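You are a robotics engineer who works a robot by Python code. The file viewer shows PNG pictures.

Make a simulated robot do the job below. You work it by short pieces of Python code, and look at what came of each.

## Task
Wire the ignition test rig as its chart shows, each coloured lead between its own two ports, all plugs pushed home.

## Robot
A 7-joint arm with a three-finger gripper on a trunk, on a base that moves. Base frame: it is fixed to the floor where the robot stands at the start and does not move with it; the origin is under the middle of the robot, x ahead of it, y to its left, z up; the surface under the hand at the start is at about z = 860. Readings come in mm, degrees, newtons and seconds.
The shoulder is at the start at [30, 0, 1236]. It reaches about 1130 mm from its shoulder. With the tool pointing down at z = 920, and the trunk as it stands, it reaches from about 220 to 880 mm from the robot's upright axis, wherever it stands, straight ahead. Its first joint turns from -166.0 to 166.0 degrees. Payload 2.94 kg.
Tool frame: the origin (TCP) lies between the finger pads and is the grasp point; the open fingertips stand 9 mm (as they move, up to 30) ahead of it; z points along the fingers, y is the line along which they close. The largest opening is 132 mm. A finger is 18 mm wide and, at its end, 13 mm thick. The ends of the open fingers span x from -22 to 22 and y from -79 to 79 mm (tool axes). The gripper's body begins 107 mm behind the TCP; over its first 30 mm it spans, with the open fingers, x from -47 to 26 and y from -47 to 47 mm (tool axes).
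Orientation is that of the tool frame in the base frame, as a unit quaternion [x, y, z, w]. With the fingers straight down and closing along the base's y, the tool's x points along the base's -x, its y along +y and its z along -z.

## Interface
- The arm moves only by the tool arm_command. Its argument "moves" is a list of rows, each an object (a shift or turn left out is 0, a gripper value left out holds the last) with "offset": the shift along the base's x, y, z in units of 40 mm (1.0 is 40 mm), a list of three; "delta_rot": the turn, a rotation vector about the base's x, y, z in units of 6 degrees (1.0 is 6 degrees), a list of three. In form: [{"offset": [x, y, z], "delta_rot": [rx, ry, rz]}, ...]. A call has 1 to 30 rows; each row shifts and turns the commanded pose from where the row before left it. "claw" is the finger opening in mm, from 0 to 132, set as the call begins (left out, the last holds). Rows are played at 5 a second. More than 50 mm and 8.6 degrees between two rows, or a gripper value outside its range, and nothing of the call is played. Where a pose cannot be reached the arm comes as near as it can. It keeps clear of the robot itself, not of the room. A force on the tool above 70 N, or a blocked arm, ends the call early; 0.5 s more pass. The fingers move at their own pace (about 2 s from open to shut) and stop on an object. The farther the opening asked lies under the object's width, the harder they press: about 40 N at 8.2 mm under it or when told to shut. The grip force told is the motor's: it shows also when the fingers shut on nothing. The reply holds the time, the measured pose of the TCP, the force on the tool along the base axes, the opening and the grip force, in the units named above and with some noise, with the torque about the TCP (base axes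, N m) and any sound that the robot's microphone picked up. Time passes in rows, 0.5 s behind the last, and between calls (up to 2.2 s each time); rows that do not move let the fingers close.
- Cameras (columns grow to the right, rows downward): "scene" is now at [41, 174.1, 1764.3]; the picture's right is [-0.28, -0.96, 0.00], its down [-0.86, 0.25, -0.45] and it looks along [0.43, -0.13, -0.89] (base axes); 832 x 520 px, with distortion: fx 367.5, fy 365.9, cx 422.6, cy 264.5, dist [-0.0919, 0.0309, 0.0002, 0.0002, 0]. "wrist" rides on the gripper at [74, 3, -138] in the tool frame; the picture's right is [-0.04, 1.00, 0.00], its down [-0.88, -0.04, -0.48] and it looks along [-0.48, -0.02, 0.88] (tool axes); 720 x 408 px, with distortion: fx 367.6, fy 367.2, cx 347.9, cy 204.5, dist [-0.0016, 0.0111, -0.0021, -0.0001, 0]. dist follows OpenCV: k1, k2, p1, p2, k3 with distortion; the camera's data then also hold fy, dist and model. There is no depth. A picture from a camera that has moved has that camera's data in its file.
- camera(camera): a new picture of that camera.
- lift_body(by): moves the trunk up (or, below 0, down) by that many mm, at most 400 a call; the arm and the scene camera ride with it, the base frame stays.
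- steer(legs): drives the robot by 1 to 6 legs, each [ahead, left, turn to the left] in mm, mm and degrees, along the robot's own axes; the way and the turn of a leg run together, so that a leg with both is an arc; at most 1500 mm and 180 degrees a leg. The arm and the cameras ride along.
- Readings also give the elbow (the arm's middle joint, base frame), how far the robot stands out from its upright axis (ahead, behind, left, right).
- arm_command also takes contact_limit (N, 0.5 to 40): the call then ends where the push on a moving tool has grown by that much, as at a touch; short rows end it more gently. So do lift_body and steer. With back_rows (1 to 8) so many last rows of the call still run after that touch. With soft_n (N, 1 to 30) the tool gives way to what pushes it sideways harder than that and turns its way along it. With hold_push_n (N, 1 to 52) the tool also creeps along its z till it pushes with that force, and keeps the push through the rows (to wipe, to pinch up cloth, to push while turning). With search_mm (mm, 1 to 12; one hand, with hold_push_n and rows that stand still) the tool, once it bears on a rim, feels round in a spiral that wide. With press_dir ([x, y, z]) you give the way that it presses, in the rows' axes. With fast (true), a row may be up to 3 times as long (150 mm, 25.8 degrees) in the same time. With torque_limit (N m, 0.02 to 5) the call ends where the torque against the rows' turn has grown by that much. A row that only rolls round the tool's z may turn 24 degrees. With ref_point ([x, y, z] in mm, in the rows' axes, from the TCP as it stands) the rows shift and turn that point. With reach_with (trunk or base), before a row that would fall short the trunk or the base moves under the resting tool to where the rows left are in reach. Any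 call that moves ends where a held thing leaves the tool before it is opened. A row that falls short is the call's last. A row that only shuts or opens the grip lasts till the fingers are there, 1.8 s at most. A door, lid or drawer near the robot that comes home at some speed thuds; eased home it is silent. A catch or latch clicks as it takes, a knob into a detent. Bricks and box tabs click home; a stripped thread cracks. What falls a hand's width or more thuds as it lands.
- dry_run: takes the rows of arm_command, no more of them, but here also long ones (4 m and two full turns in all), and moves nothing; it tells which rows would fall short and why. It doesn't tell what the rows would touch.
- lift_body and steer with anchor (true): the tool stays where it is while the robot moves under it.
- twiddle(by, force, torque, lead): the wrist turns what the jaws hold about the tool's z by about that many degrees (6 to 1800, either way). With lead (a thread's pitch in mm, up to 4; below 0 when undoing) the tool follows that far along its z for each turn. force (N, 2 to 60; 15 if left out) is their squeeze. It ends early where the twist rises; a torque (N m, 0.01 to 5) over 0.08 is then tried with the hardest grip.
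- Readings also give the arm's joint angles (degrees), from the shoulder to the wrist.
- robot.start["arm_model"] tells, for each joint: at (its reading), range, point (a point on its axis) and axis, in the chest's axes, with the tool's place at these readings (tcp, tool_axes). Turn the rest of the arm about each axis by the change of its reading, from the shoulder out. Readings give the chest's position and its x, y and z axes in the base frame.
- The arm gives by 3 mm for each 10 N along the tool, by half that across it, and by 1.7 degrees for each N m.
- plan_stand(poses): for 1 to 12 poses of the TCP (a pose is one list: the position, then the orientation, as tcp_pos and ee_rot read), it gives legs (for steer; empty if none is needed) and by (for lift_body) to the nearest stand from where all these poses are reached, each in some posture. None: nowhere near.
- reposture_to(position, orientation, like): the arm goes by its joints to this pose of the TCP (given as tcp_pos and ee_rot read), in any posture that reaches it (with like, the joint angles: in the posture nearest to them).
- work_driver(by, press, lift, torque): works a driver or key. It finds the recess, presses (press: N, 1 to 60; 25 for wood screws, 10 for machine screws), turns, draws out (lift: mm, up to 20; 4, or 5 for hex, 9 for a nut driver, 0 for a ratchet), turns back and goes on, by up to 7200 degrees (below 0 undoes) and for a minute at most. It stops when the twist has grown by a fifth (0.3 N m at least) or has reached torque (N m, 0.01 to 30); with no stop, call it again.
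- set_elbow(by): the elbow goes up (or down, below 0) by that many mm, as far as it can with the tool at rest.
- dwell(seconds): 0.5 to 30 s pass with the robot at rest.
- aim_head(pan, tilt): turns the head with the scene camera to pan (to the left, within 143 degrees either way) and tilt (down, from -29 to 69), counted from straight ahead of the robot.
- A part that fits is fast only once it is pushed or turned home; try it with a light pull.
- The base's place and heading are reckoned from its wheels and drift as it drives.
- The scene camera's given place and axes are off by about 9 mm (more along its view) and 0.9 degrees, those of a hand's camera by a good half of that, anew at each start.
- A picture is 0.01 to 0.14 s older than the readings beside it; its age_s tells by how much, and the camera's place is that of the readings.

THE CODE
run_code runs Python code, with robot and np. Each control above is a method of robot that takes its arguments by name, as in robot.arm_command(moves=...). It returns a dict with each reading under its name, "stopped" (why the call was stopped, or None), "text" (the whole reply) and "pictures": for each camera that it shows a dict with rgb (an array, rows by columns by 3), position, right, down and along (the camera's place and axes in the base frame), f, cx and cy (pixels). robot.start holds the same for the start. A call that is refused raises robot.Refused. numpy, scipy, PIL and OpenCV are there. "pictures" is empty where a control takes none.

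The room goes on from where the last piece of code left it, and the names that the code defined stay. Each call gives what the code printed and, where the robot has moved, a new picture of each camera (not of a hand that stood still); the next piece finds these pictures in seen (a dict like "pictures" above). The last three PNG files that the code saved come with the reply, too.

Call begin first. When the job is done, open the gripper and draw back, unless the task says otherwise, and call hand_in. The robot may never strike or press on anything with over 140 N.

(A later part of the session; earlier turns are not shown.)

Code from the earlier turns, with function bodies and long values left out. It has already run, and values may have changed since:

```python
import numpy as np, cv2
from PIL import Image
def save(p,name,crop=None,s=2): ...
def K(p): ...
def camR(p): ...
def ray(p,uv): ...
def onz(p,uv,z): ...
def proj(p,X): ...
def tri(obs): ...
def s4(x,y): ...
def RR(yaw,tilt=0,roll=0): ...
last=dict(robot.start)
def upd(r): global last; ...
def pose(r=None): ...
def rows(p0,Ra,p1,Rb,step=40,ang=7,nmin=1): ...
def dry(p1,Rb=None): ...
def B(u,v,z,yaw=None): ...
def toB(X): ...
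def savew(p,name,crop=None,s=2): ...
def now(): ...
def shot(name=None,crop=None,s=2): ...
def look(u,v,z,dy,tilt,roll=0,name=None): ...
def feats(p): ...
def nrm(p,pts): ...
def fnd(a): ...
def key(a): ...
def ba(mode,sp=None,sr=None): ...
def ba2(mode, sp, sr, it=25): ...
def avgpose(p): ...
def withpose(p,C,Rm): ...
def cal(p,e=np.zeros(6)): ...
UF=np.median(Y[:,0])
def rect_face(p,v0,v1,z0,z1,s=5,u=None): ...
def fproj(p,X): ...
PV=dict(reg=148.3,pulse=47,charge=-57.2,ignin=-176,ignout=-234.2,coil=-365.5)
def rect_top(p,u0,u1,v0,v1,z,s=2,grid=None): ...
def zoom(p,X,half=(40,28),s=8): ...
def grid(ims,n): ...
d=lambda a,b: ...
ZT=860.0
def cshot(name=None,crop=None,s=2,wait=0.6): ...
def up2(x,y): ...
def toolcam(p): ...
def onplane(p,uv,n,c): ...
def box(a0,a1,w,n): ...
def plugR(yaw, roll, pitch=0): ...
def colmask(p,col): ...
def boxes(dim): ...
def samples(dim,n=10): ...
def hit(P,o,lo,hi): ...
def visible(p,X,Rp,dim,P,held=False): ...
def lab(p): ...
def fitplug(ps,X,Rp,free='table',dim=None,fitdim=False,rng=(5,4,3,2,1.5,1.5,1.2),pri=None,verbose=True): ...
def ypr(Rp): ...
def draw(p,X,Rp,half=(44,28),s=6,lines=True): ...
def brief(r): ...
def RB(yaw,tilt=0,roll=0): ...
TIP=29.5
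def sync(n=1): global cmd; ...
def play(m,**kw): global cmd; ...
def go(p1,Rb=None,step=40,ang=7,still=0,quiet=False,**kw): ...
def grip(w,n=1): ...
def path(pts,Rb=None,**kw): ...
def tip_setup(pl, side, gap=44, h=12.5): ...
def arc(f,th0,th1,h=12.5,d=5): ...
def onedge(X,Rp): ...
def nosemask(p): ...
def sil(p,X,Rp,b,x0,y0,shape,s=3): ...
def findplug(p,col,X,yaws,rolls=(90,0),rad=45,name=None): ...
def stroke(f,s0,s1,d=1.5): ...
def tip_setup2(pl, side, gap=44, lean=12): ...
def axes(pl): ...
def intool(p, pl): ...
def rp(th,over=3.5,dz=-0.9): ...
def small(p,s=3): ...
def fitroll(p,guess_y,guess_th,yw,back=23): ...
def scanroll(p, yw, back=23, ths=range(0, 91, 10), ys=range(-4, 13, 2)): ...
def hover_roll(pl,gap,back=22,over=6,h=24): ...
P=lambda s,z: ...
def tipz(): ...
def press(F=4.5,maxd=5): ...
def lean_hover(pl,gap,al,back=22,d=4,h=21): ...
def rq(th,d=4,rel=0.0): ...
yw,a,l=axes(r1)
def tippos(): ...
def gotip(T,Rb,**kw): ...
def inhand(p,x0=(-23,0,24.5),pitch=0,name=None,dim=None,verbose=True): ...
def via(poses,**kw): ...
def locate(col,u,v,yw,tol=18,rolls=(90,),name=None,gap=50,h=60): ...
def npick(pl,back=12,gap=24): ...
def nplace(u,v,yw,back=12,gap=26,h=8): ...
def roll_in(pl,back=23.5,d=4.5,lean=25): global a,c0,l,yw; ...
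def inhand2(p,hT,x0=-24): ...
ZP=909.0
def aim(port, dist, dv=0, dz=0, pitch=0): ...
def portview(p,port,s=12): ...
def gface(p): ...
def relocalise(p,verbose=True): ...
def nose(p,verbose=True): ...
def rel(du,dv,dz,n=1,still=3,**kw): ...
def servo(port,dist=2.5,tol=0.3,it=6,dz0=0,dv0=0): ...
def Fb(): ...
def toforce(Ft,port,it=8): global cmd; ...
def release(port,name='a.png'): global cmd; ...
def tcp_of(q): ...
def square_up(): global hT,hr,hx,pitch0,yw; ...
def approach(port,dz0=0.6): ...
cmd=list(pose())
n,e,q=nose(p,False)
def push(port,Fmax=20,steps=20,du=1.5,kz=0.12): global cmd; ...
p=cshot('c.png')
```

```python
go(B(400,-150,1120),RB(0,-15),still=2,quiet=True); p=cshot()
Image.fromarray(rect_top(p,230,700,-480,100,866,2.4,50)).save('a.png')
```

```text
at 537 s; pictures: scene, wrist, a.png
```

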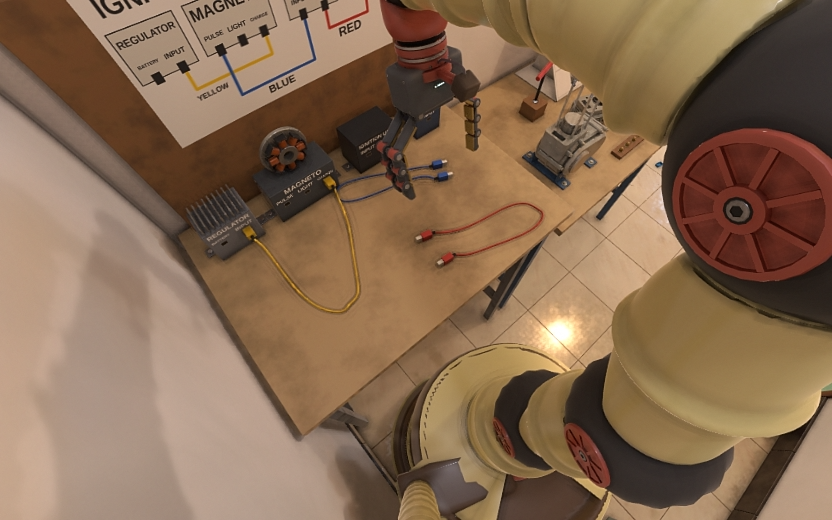

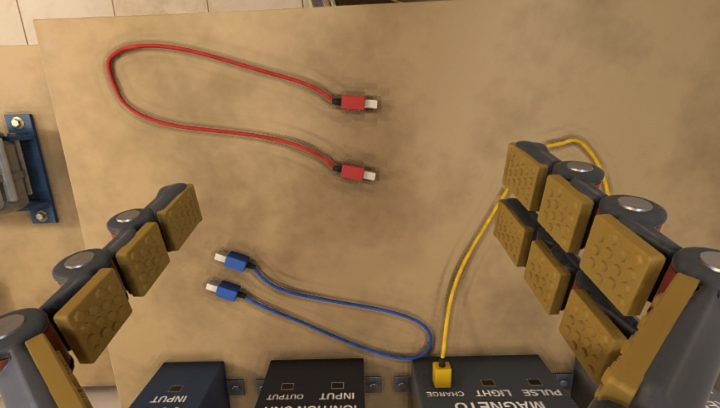

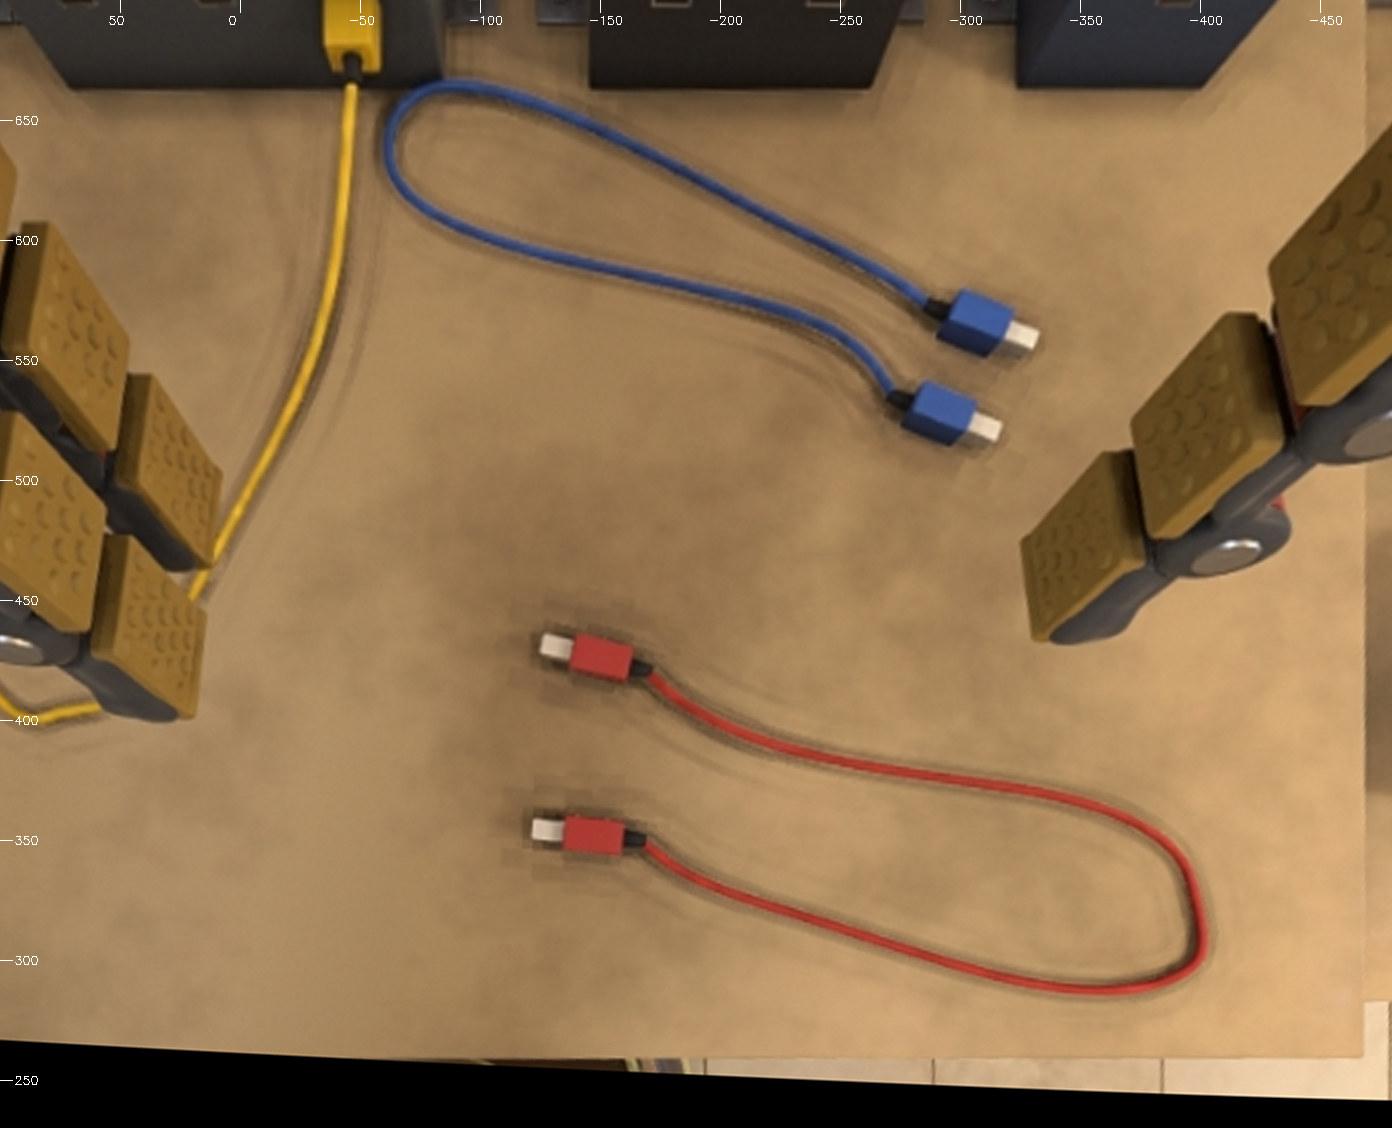

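```python
go(B(380,-150,1000),RB(40),quiet=True)
r1=locate('red',353,-136,86); npick(r1); nplace(318,-136,94)
r2=locate('red',428,-139,80); npick(r2); nplace(366,-136,92)
go(B(450,-130,1000),RB(40),quiet=True)
go(B(480,-130,1060),RB(-10,0),still=1); p=cshot('a.png')
```

```text
[(-406, 90)]
fit [ 353.2  -135.98  868.6 ] ypr [83.77  0.   90.  ] n 102 med 0.14 
t 547.2 uvz [ 351.7 -146.5  891.8] ypr [84.1 -0.2  0. ] F(uvz) [-0.1  0.1 -0.1] T [0.0, -0.01, -0.01] gap 14.1 19.6 J [-0.9, -12.4, 31.6, 123.4, -0.2, 37.2, -106.5] stop None []
t 550.1 uvz [ 317.7 -149.1  891.5] ypr [93.7  0.1 -0.1] F(uvz) [ 0.3 -0.3 -0.4] T [0.02, 0.01, 0.01] gap 14.1 19.7 J [1.9, -16.2, 31.8, 127.6, 0.2, 36.5, -119.3] stop None []
[(-393, 90)]
fit [ 427.02 -138.76  868.6 ] ypr [76.17 -0.   90.  ] n 114 med 0.12 
t 561.2 uvz [ 424.8 -151.1  890.7] ypr [76.2 -0.1 -0.1] F(uvz) [0.1 0.  0. ] T [0.03, 0.03, -0.03] gap 13.8 19.2 J [-4.2, -4.0, 30.6, 114.0, 0.0, 39.1, -95.4] stop None []
t 564.0 uvz [ 366.7 -146.5  891. ] ypr [92.1  0.2 -0. ] F(uvz) [ 0.4  0.4 -1.4] T [-0.01, 0.02, 0.02] gap 13.8 19.4 J [-1.5, -10.6, 31.5, 121.4, 0.2, 37.7, -114.3] stop None []
t 570.5 uvz [ 481.9 -130.7 1061. ] ypr [-10.3  -0.   -0.2] F(uvz) [-0.1  0.4  0.1] T [-0.01, -0.01, -0.01] gap 26.4 0.1 J [-9.0, -4.8, 18.9, 102.4, -0.3, 63.2, -4.1] stop None []
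at 571 s; pictures: scene, wrist, a.png
```

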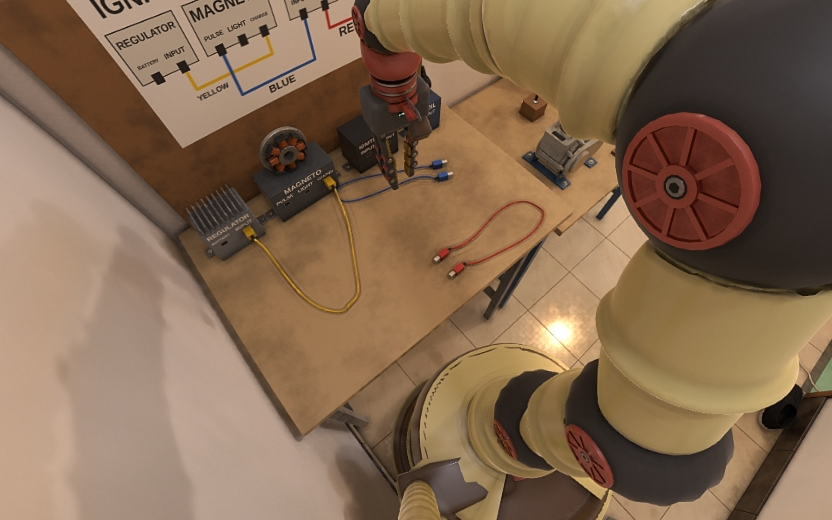

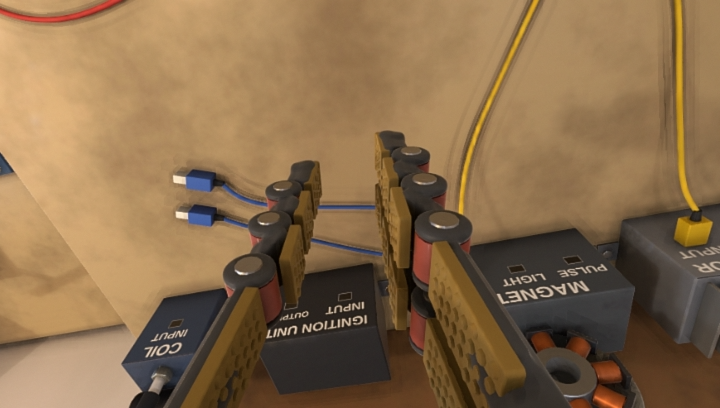

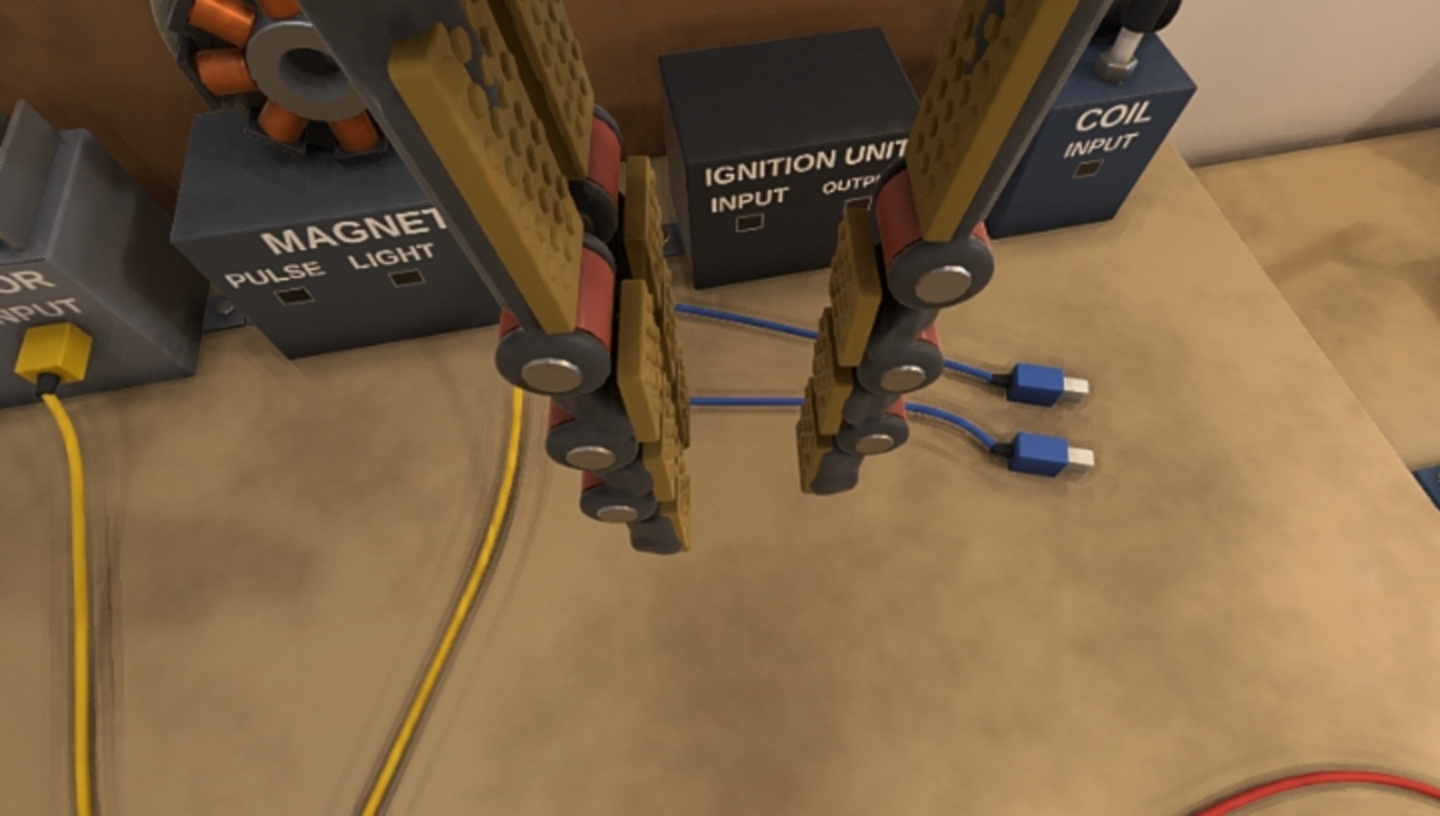

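```python
go(B(560,-130,1000),RB(-106),quiet=True)
go(B(595,-117,935),RB(-106),still=1,quiet=True)
p=cshot(); Image.fromarray(rect_top(p,540,670,-190,-40,862,4,20)).save('a.png')
go(B(595,-117,ZT+TIP+0.7),step=8,still=2)
grip(2,4); brief(last)
cshot('b.png')
```

```text
t 577.8 uvz [ 595.1 -116.1  891.1] ypr [-106.1    0.1   -0.3] F(uvz) [ 0.3  0.1 -0.1] T [0.01, 0.0, -0.02] gap 26.4 0.0 J [-13.1, 15.3, 25.4, 91.0, -0.1, 48.2, 95.7] stop None []
t 579.8 uvz [ 594.9 -116.4  889.4] ypr [-106.1    0.1   -0.3] F(uvz) [-0.2 -0.1  0.2] T [-0.01, 0.0, 0.01] gap 0.0 35.9 J [-13.1, 15.5, 25.4, 90.8, -0.2, 48.3, 95.7] stop None []
at 580 s; pictures: scene, wrist, a.png, b.png
```

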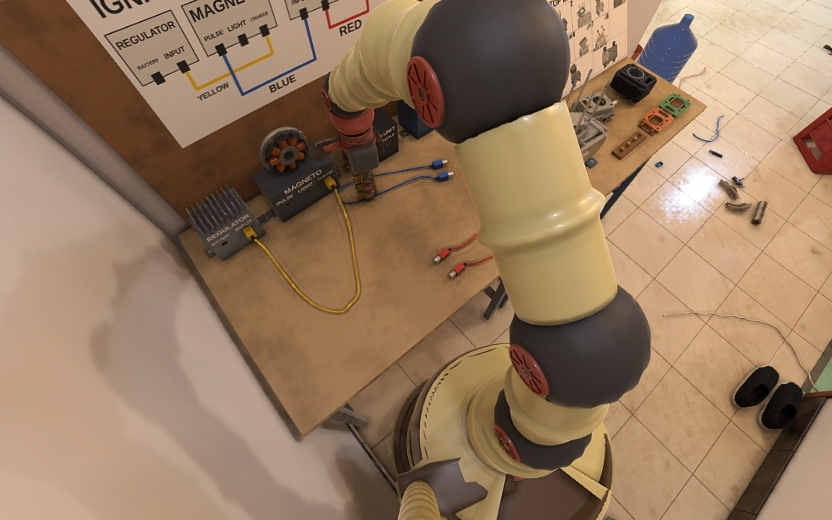

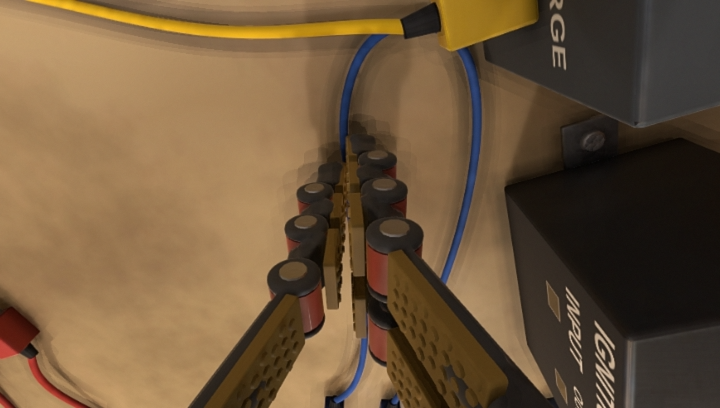

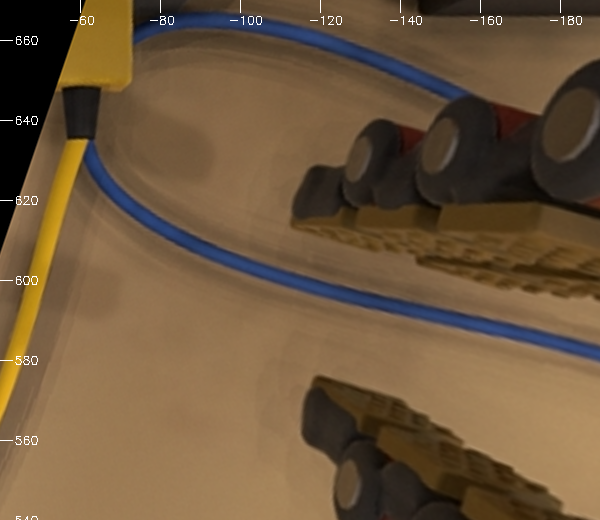

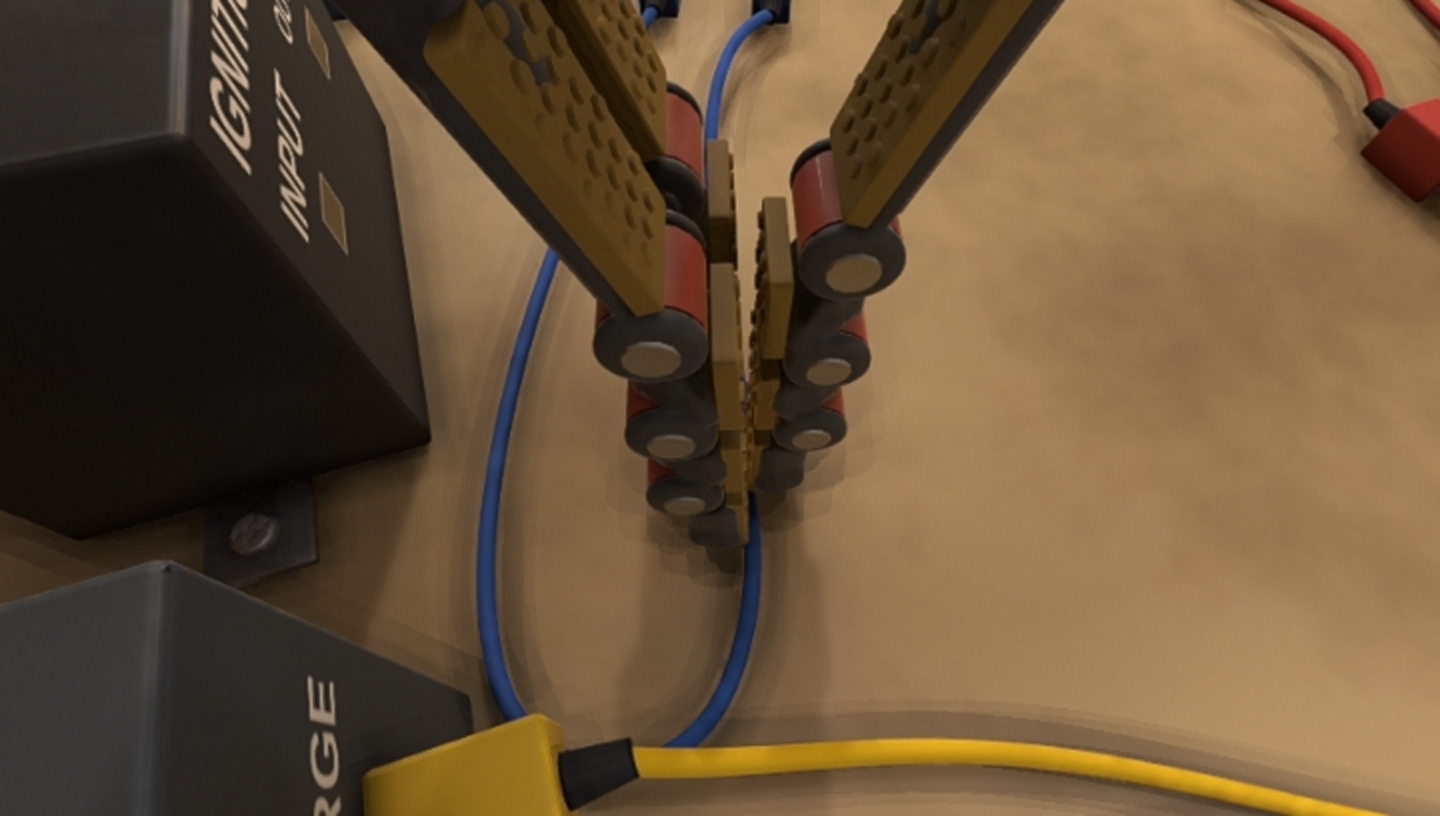

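```python
go(cmd[0]+[0,0,3],step=2,quiet=True)
z=ZT+TIP+3.7; kp=np.array([(595,-117,-106),(540,-126,-95),(480,-128,-78),(420,-112,-56)])
ts=np.linspace(0,3,22)[1:]
via([(B(np.interp(t,range(4),kp[:,0]),np.interp(t,range(4),kp[:,1]),z),RB(np.interp(t,range(4),kp[:,2]))) for t in ts])
go(cmd[0]+[0,0,-2.5],step=2,quiet=True)
grip(24,3); go(cmd[0]+[0,0,60],step=12,quiet=True)
grip(132,1)
go(B(430,-150,1120),RB(0,-12),still=2,quiet=True); p=cshot()
Image.fromarray(rect_top(p,230,700,-480,180,866,2.1,50)).save('a.png')
```

```text
t 585.6 uvz [ 419.6 -112.1  894.5] ypr [-55.8   0.1   0.1] F(uvz) [-0.  -0.3 -0.4] T [0.0, -0.03, 0.0] gap 0.0 35.9 J [-9.0, -6.4, 31.1, 115.8, 0.1, 39.2, 41.1] stop None []
at 594 s; pictures: scene, wrist, a.png
```

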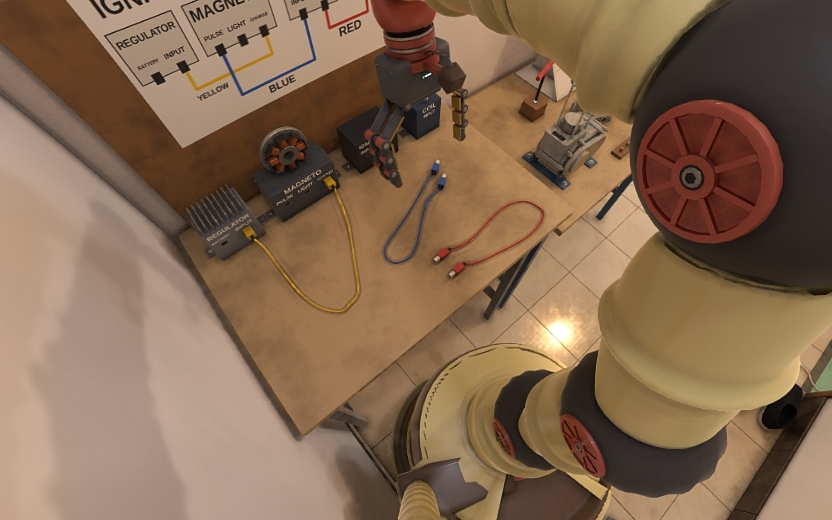

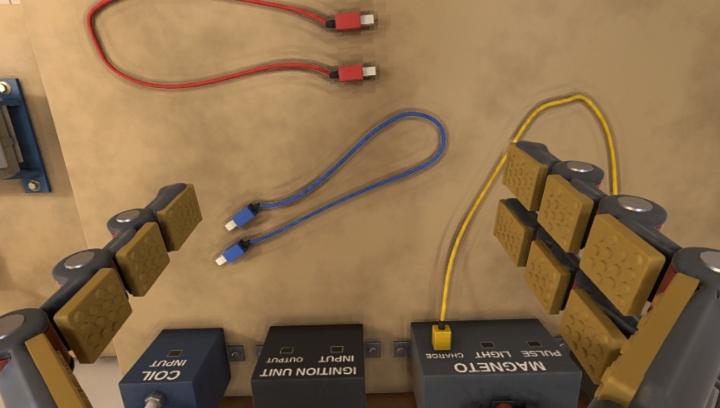

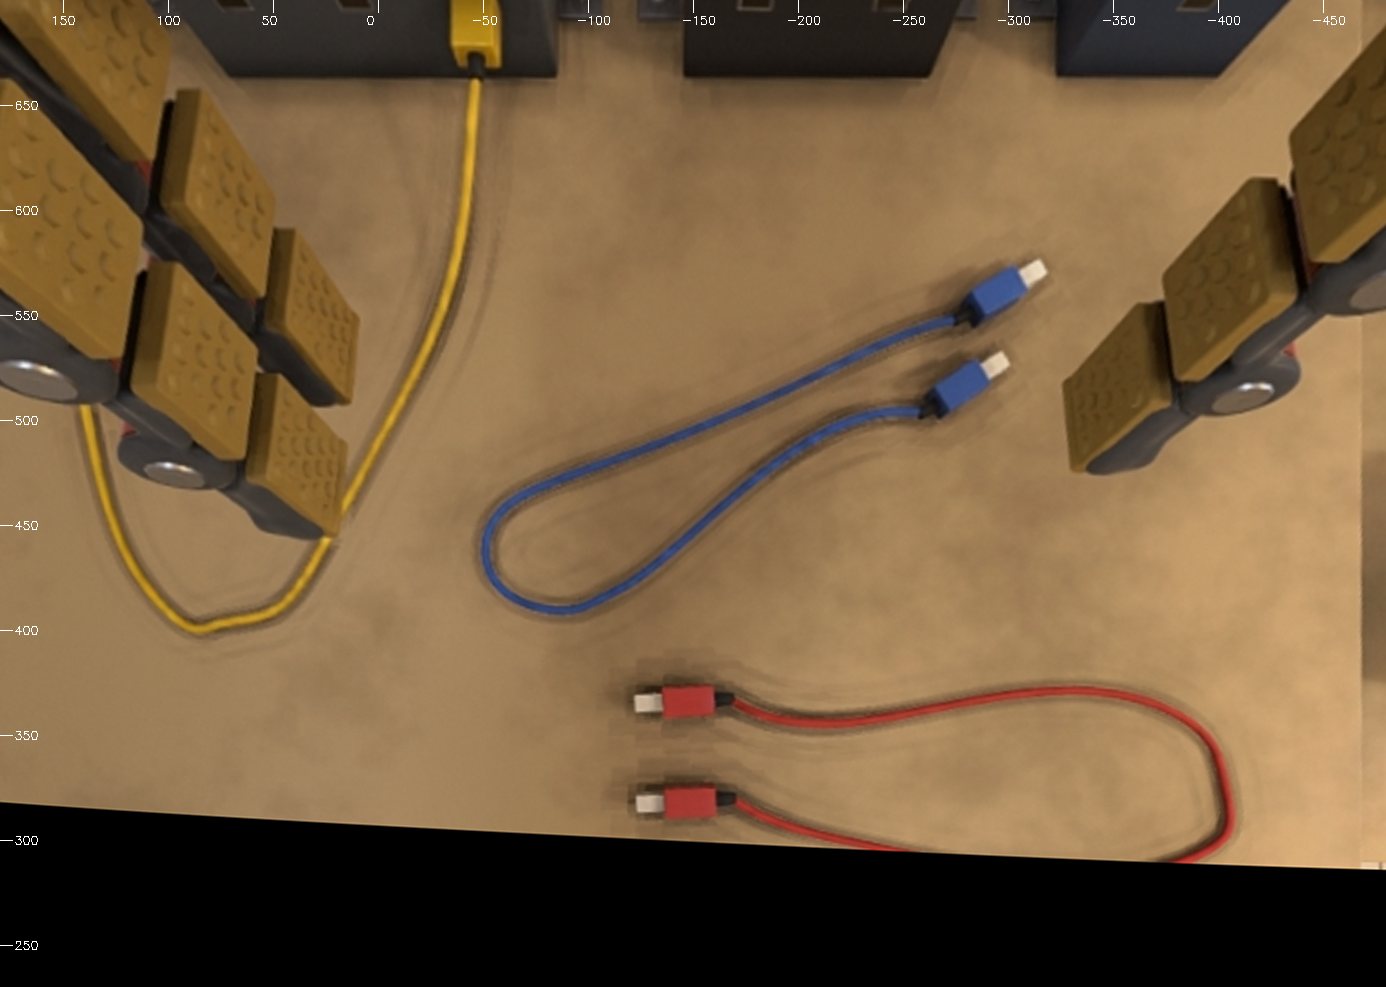

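```python
go(B(520,-260,1020),RB(-55),quiet=True)
b2=locate('blue',565,-305,-60,name='b.png'); npick(b2); nplace(595,-262,-48)
b2=locate('blue',595,-262,-48,name='b.png')
roll_in(b2,back=24.5)
```

```text
[(-348, 90)]
fit [ 563.67 -302.37  868.6 ] ypr [-59.4  -0.   90. ] n 133 med 0.13 
t 605.4 uvz [ 558.1 -292.5  891.5] ypr [-59.5   0.1  -0.1] F(uvz) [-0.3 -0.2  0.5] T [-0.04, 0.01, 0.0] gap 13.8 19.1 J [4.4, 18.3, 24.4, 87.4, 0.0, 49.5, 31.5] stop None []
t 608.5 uvz [ 585.8 -252.7  891.6] ypr [-48.   -0.2  -0. ] F(uvz) [ 0.3 -0.3 -0.6] T [0.01, -0.04, -0.02] gap 13.8 19.6 J [0.0, 19.4, 24.0, 85.9, 0.2, 50.5, 24.5] stop None []
[(-342, 90)]
fit [ 594.96 -261.41  868.6 ] ypr [-48.23  -0.    90.  ] n 115 med 0.09 
fit [ 595.01 -261.4   868.6 ] ypr [-47.46  -0.    90.  ] n 114 med 0.12 
corr [0.34 1.62 0.  ] edge h 21.211948411306366
t 625.1 uvz [ 565.9 -255.8  899.7] ypr [-48.3   0.1  25.1] F(uvz) [-0.5 -0.5  3.5] T [0.08, -0.08, 0.03] gap 20.6 0.3 J [11.8, 12.6, 29.6, 93.1, 36.3, 44.5, -13.3] stop None []
27 [0.8 0.7 2.9] 20.6
35 [ 0.6 -0.1  1.6] 20.6
41 [-0.   0.1  0.4] 20.6
47 [-0.2 -0.4 -0.1] 20.6
53 [-0.3 -0.7  1.4] 20.6
at 633 s; pictures: scene, wrist, b.png, a.png
```

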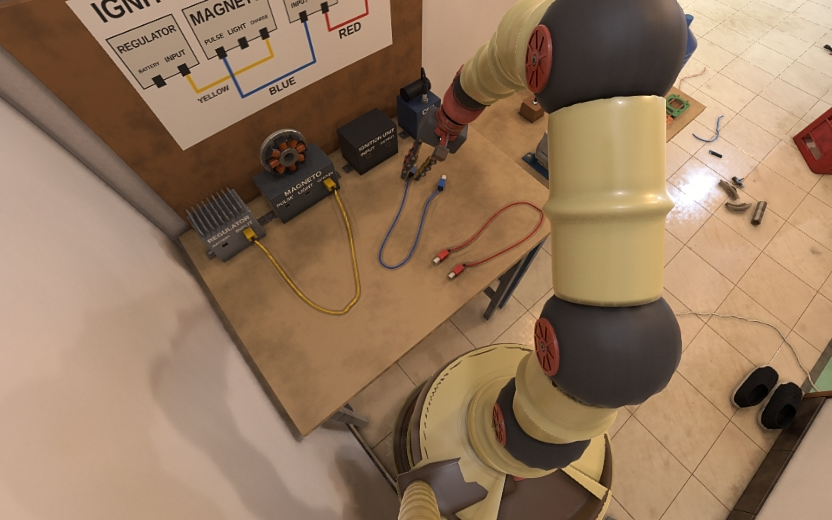

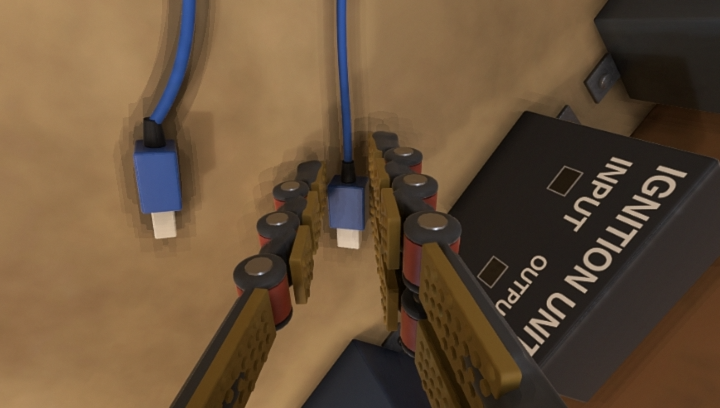

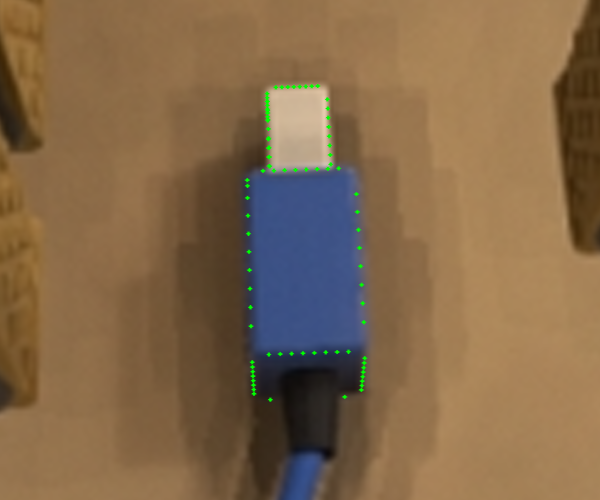

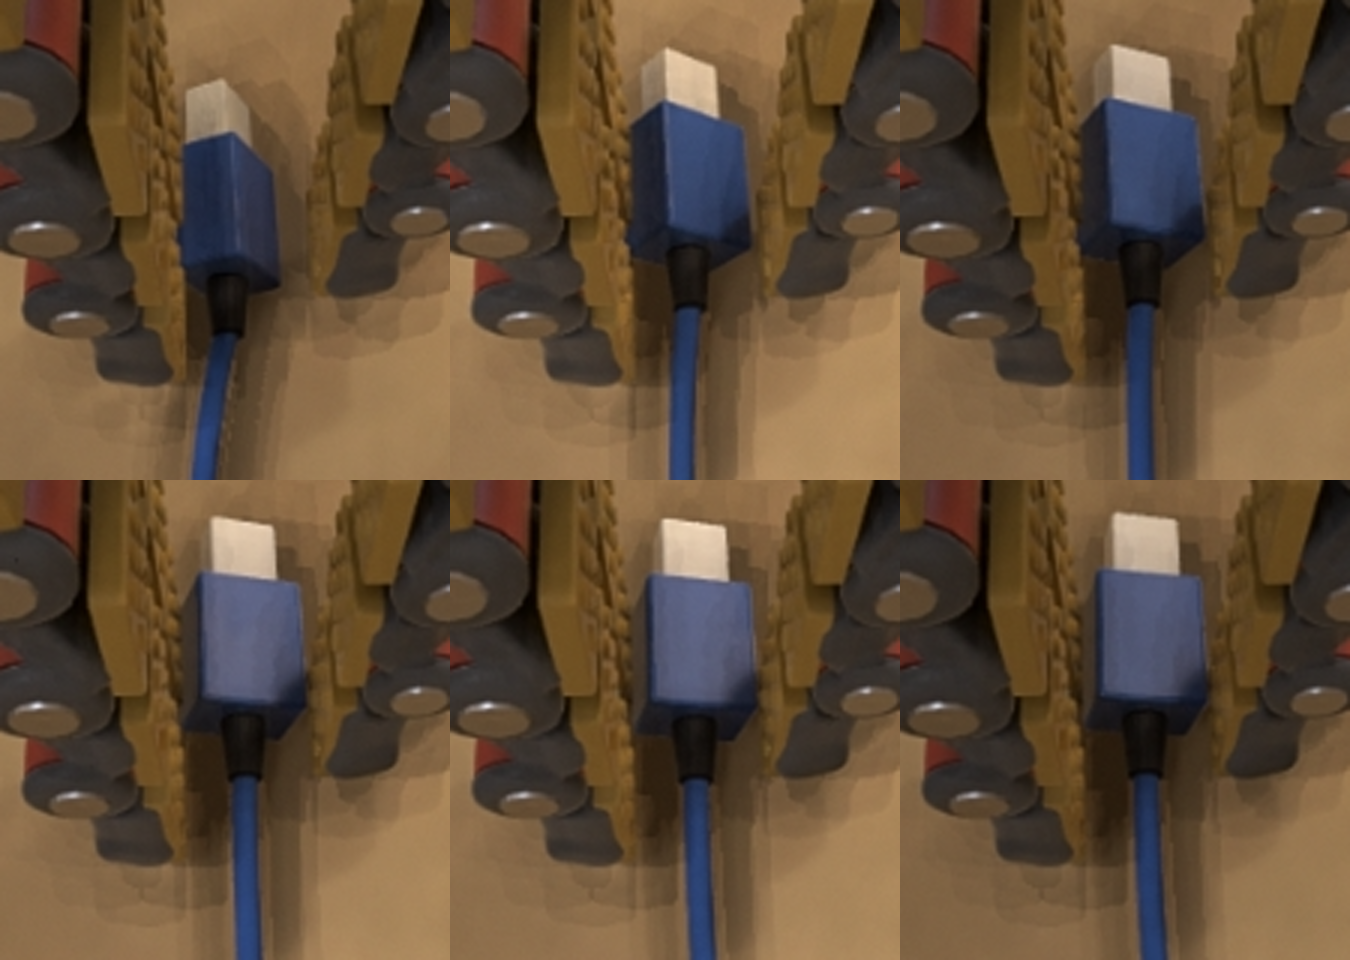

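```python
square_up()
def carry(kp,n=8):
    kp=np.array(kp,float); ts=np.linspace(0,len(kp)-1,n*(len(kp)-1)+1)[1:]; I=lambda t,k:np.interp(t,range(len(kp)),kp[:,k])
    return via([(B(I(t,0),I(t,1),I(t,2)),RB(I(t,3))) for t in ts])
s0=toB(cmd[0])
carry([(*s0,yw),(575,-215,1000,-42),(580,-100,1015,-22),(580,20,1010,0),(580,47,960,0)])
p=cshot('c.png')
```

```text
t 634.8 uvz [ 576.5 -243.5  893.8] ypr [-48.2  -0.   24.9] F(uvz) [0.1 0.  1.4] T [0.0, 0.01, 0.03] gap 19.1 12.3 J [10.1, 13.4, 29.6, 92.6, 36.3, 43.7, -11.9] stop None []
4 [ 0.1 -0.2  0.3] 19.1 11.9
2 [0.7 0.1 3. ] 18.2 9.6
0.5 [1.  1.5 5.2] 17.7 9.3
-0.5 [0.9 1.6 7.1] 17.7 9.4
t 644.7 uvz [ 587.2 -235.6  892. ] ypr [-47.4   0.2   0. ] F(uvz) [-0.2  0.4  6.4] T [-0.02, 0.0, 0.0] gap 17.7 40.1 J [-1.7, 19.2, 23.6, 87.8, 0.0, 49.0, 25.7] stop None []
patches 25 shift uvz [ 0.28  0.21 -0.34] rot [ 0.08 -0.05 -0.04] med 0.07402440916757769
plug axis below TCP 24.33026849228156 raw 24.663250328808545 [-47.44   0.25   0.13]
in hand [-24.25  -0.24  24.33] nose tip [-37.35  -0.57  24.33] ypr [-1.43  0.   -0.  ]
t 647.8 uvz [ 586.3 -236.2  918.2] ypr [-47.4   0.1   0.1] F(uvz) [-0.4 -0.2  0.3] T [0.02, -0.02, 0.01] gap 17.7 40.1 J [-1.6, 17.7, 22.4, 87.6, 0.1, 51.9, 25.6] stop None []
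t 655.0 uvz [581.2  48.2 959.2] ypr [-0.2 -0.1  0. ] F(uvz) [-0.1  0.2 -1. ] T [0.0, 0.02, 0.05] gap 17.7 40.1 J [-29.5, 9.4, 22.9, 93.7, 0.1, 53.8, 6.1] stop None []
at 656 s; pictures: scene, wrist, a.png, b.png, c.png
```

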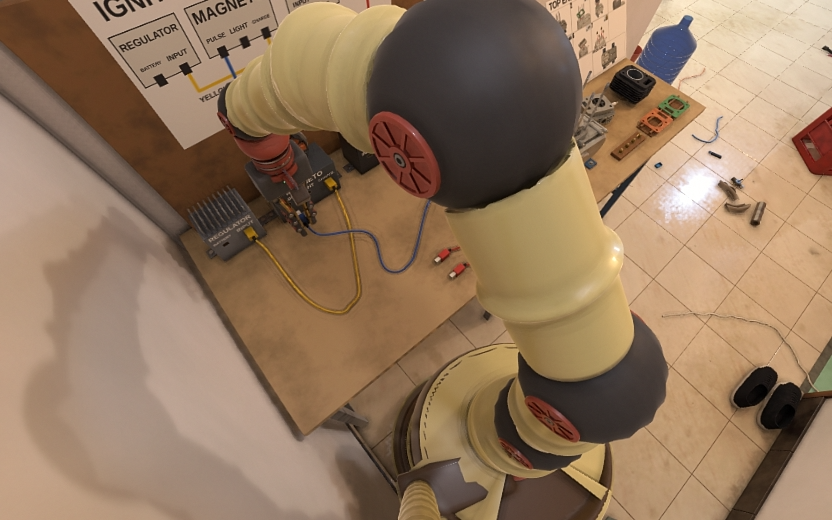

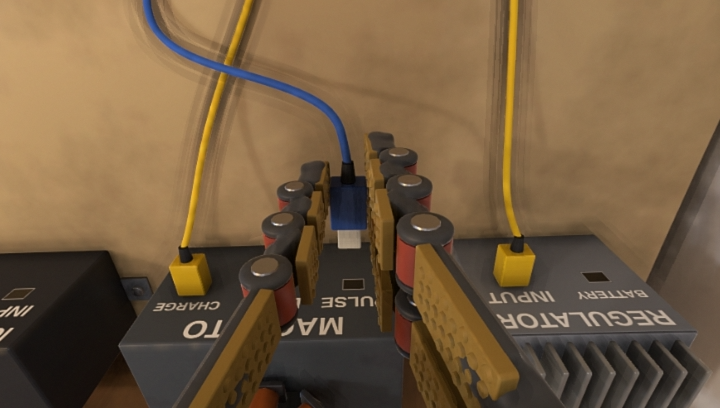

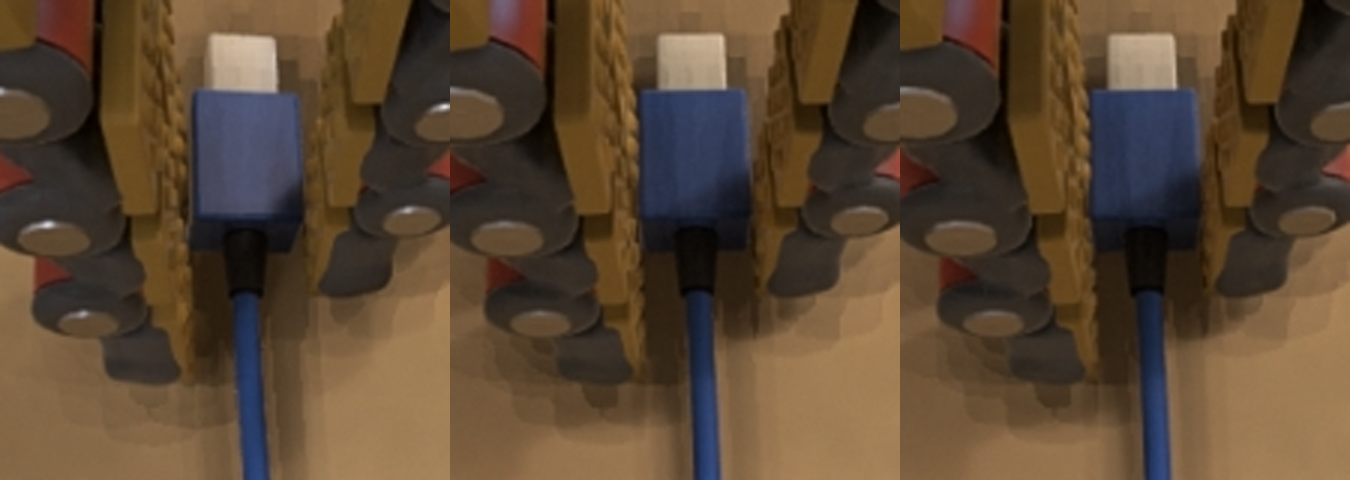

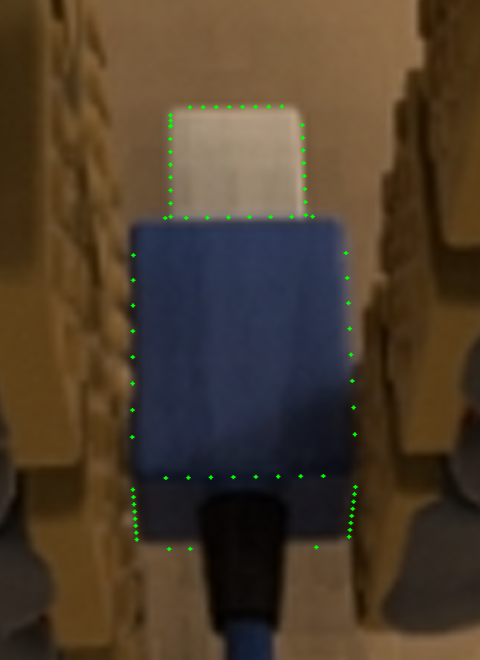

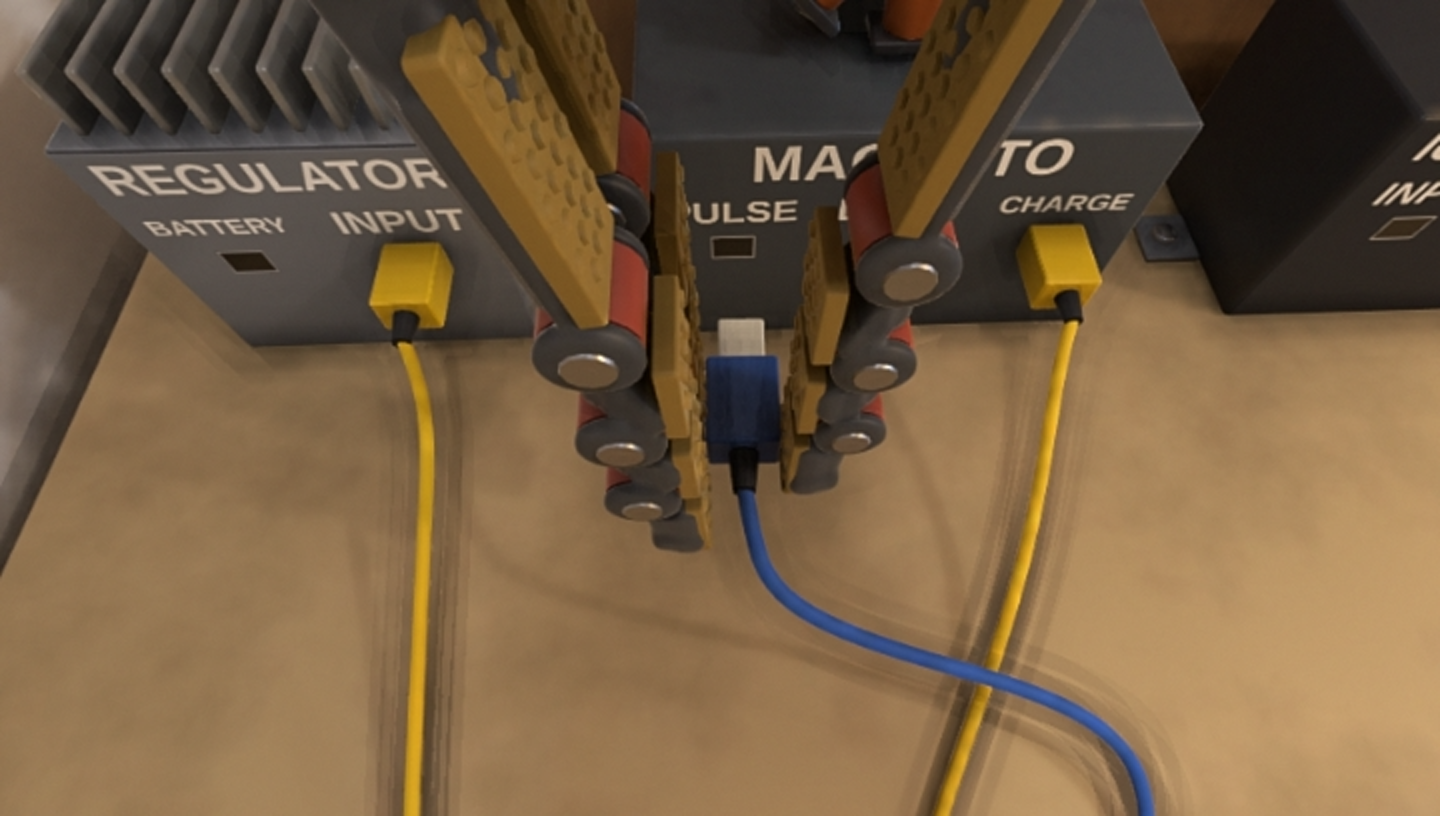

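```python
def approach(port,dz0=0.7):
    P_,R_=aim(port,35); go(P_,R_,step=10,ang=4,quiet=True)
    P_,R_=aim(port,9,dz=dz0); go(P_,R_,step=8,still=2)
    p=cshot('b.png')
    q=servo(port,dist=4,dz0=dz0,dv0=.1,it=3,tol=.5); q=servo(port,dist=1.2,dz0=dz0,dv0=.1,tol=.35); ims=[portview(q,port)]
    r=rel(3.5,0,0,n=6,still=0,contact_limit=4)
    p=cshot(); brief(last); n,e,q=nose(p); print('nose off',n-[UF,PV[port],ZP],e)
    ims.append(portview(q,port)); Image.fromarray(grid(ims,2)).save('a.png')
approach('pulse',0.9)
```

```text
t 658.4 uvz [622.   48.  935.6] ypr [1.6 0.1 0.1] F(uvz) [-0.3  0.2 -0.1] T [0.0, 0.0, 0.01] gap 17.7 40.1 J [-29.1, 15.8, 22.5, 87.9, 0.2, 53.3, 3.9] stop None []
off [-4.5   0.83  1.08] ypr [0.11 0.18 0.16]
off [ 0.18 -0.97 -0.78] ypr [0.11 0.21 0.15]
off [0.01 0.46 0.67] ypr [0.11 0.19 0.17]
off [-2.8   0.44  0.66] ypr [0.11 0.19 0.17]
off [ 0.18  0.02 -0.06] ypr [0.11 0.24 0.16]
t 666.6 uvz [629.9  46.3 933.9] ypr [1.5 0.1 0.1] F(uvz) [-1.6  0.6  0.8] T [0.02, 0.01, 0.02] gap 17.7 40.0 J [-28.8, 17.2, 22.2, 86.4, 0.3, 53.9, 3.5] stop None []
patches 79 shift uvz [0.34 0.1  0.67] rot [ 0.14 -0.1   0.01] med 0.060153627281380295
nose off [ 1.04 -0.54  0.98] [0.16 0.25 0.21]
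at 667 s; pictures: scene, wrist, b.png, a.png
```

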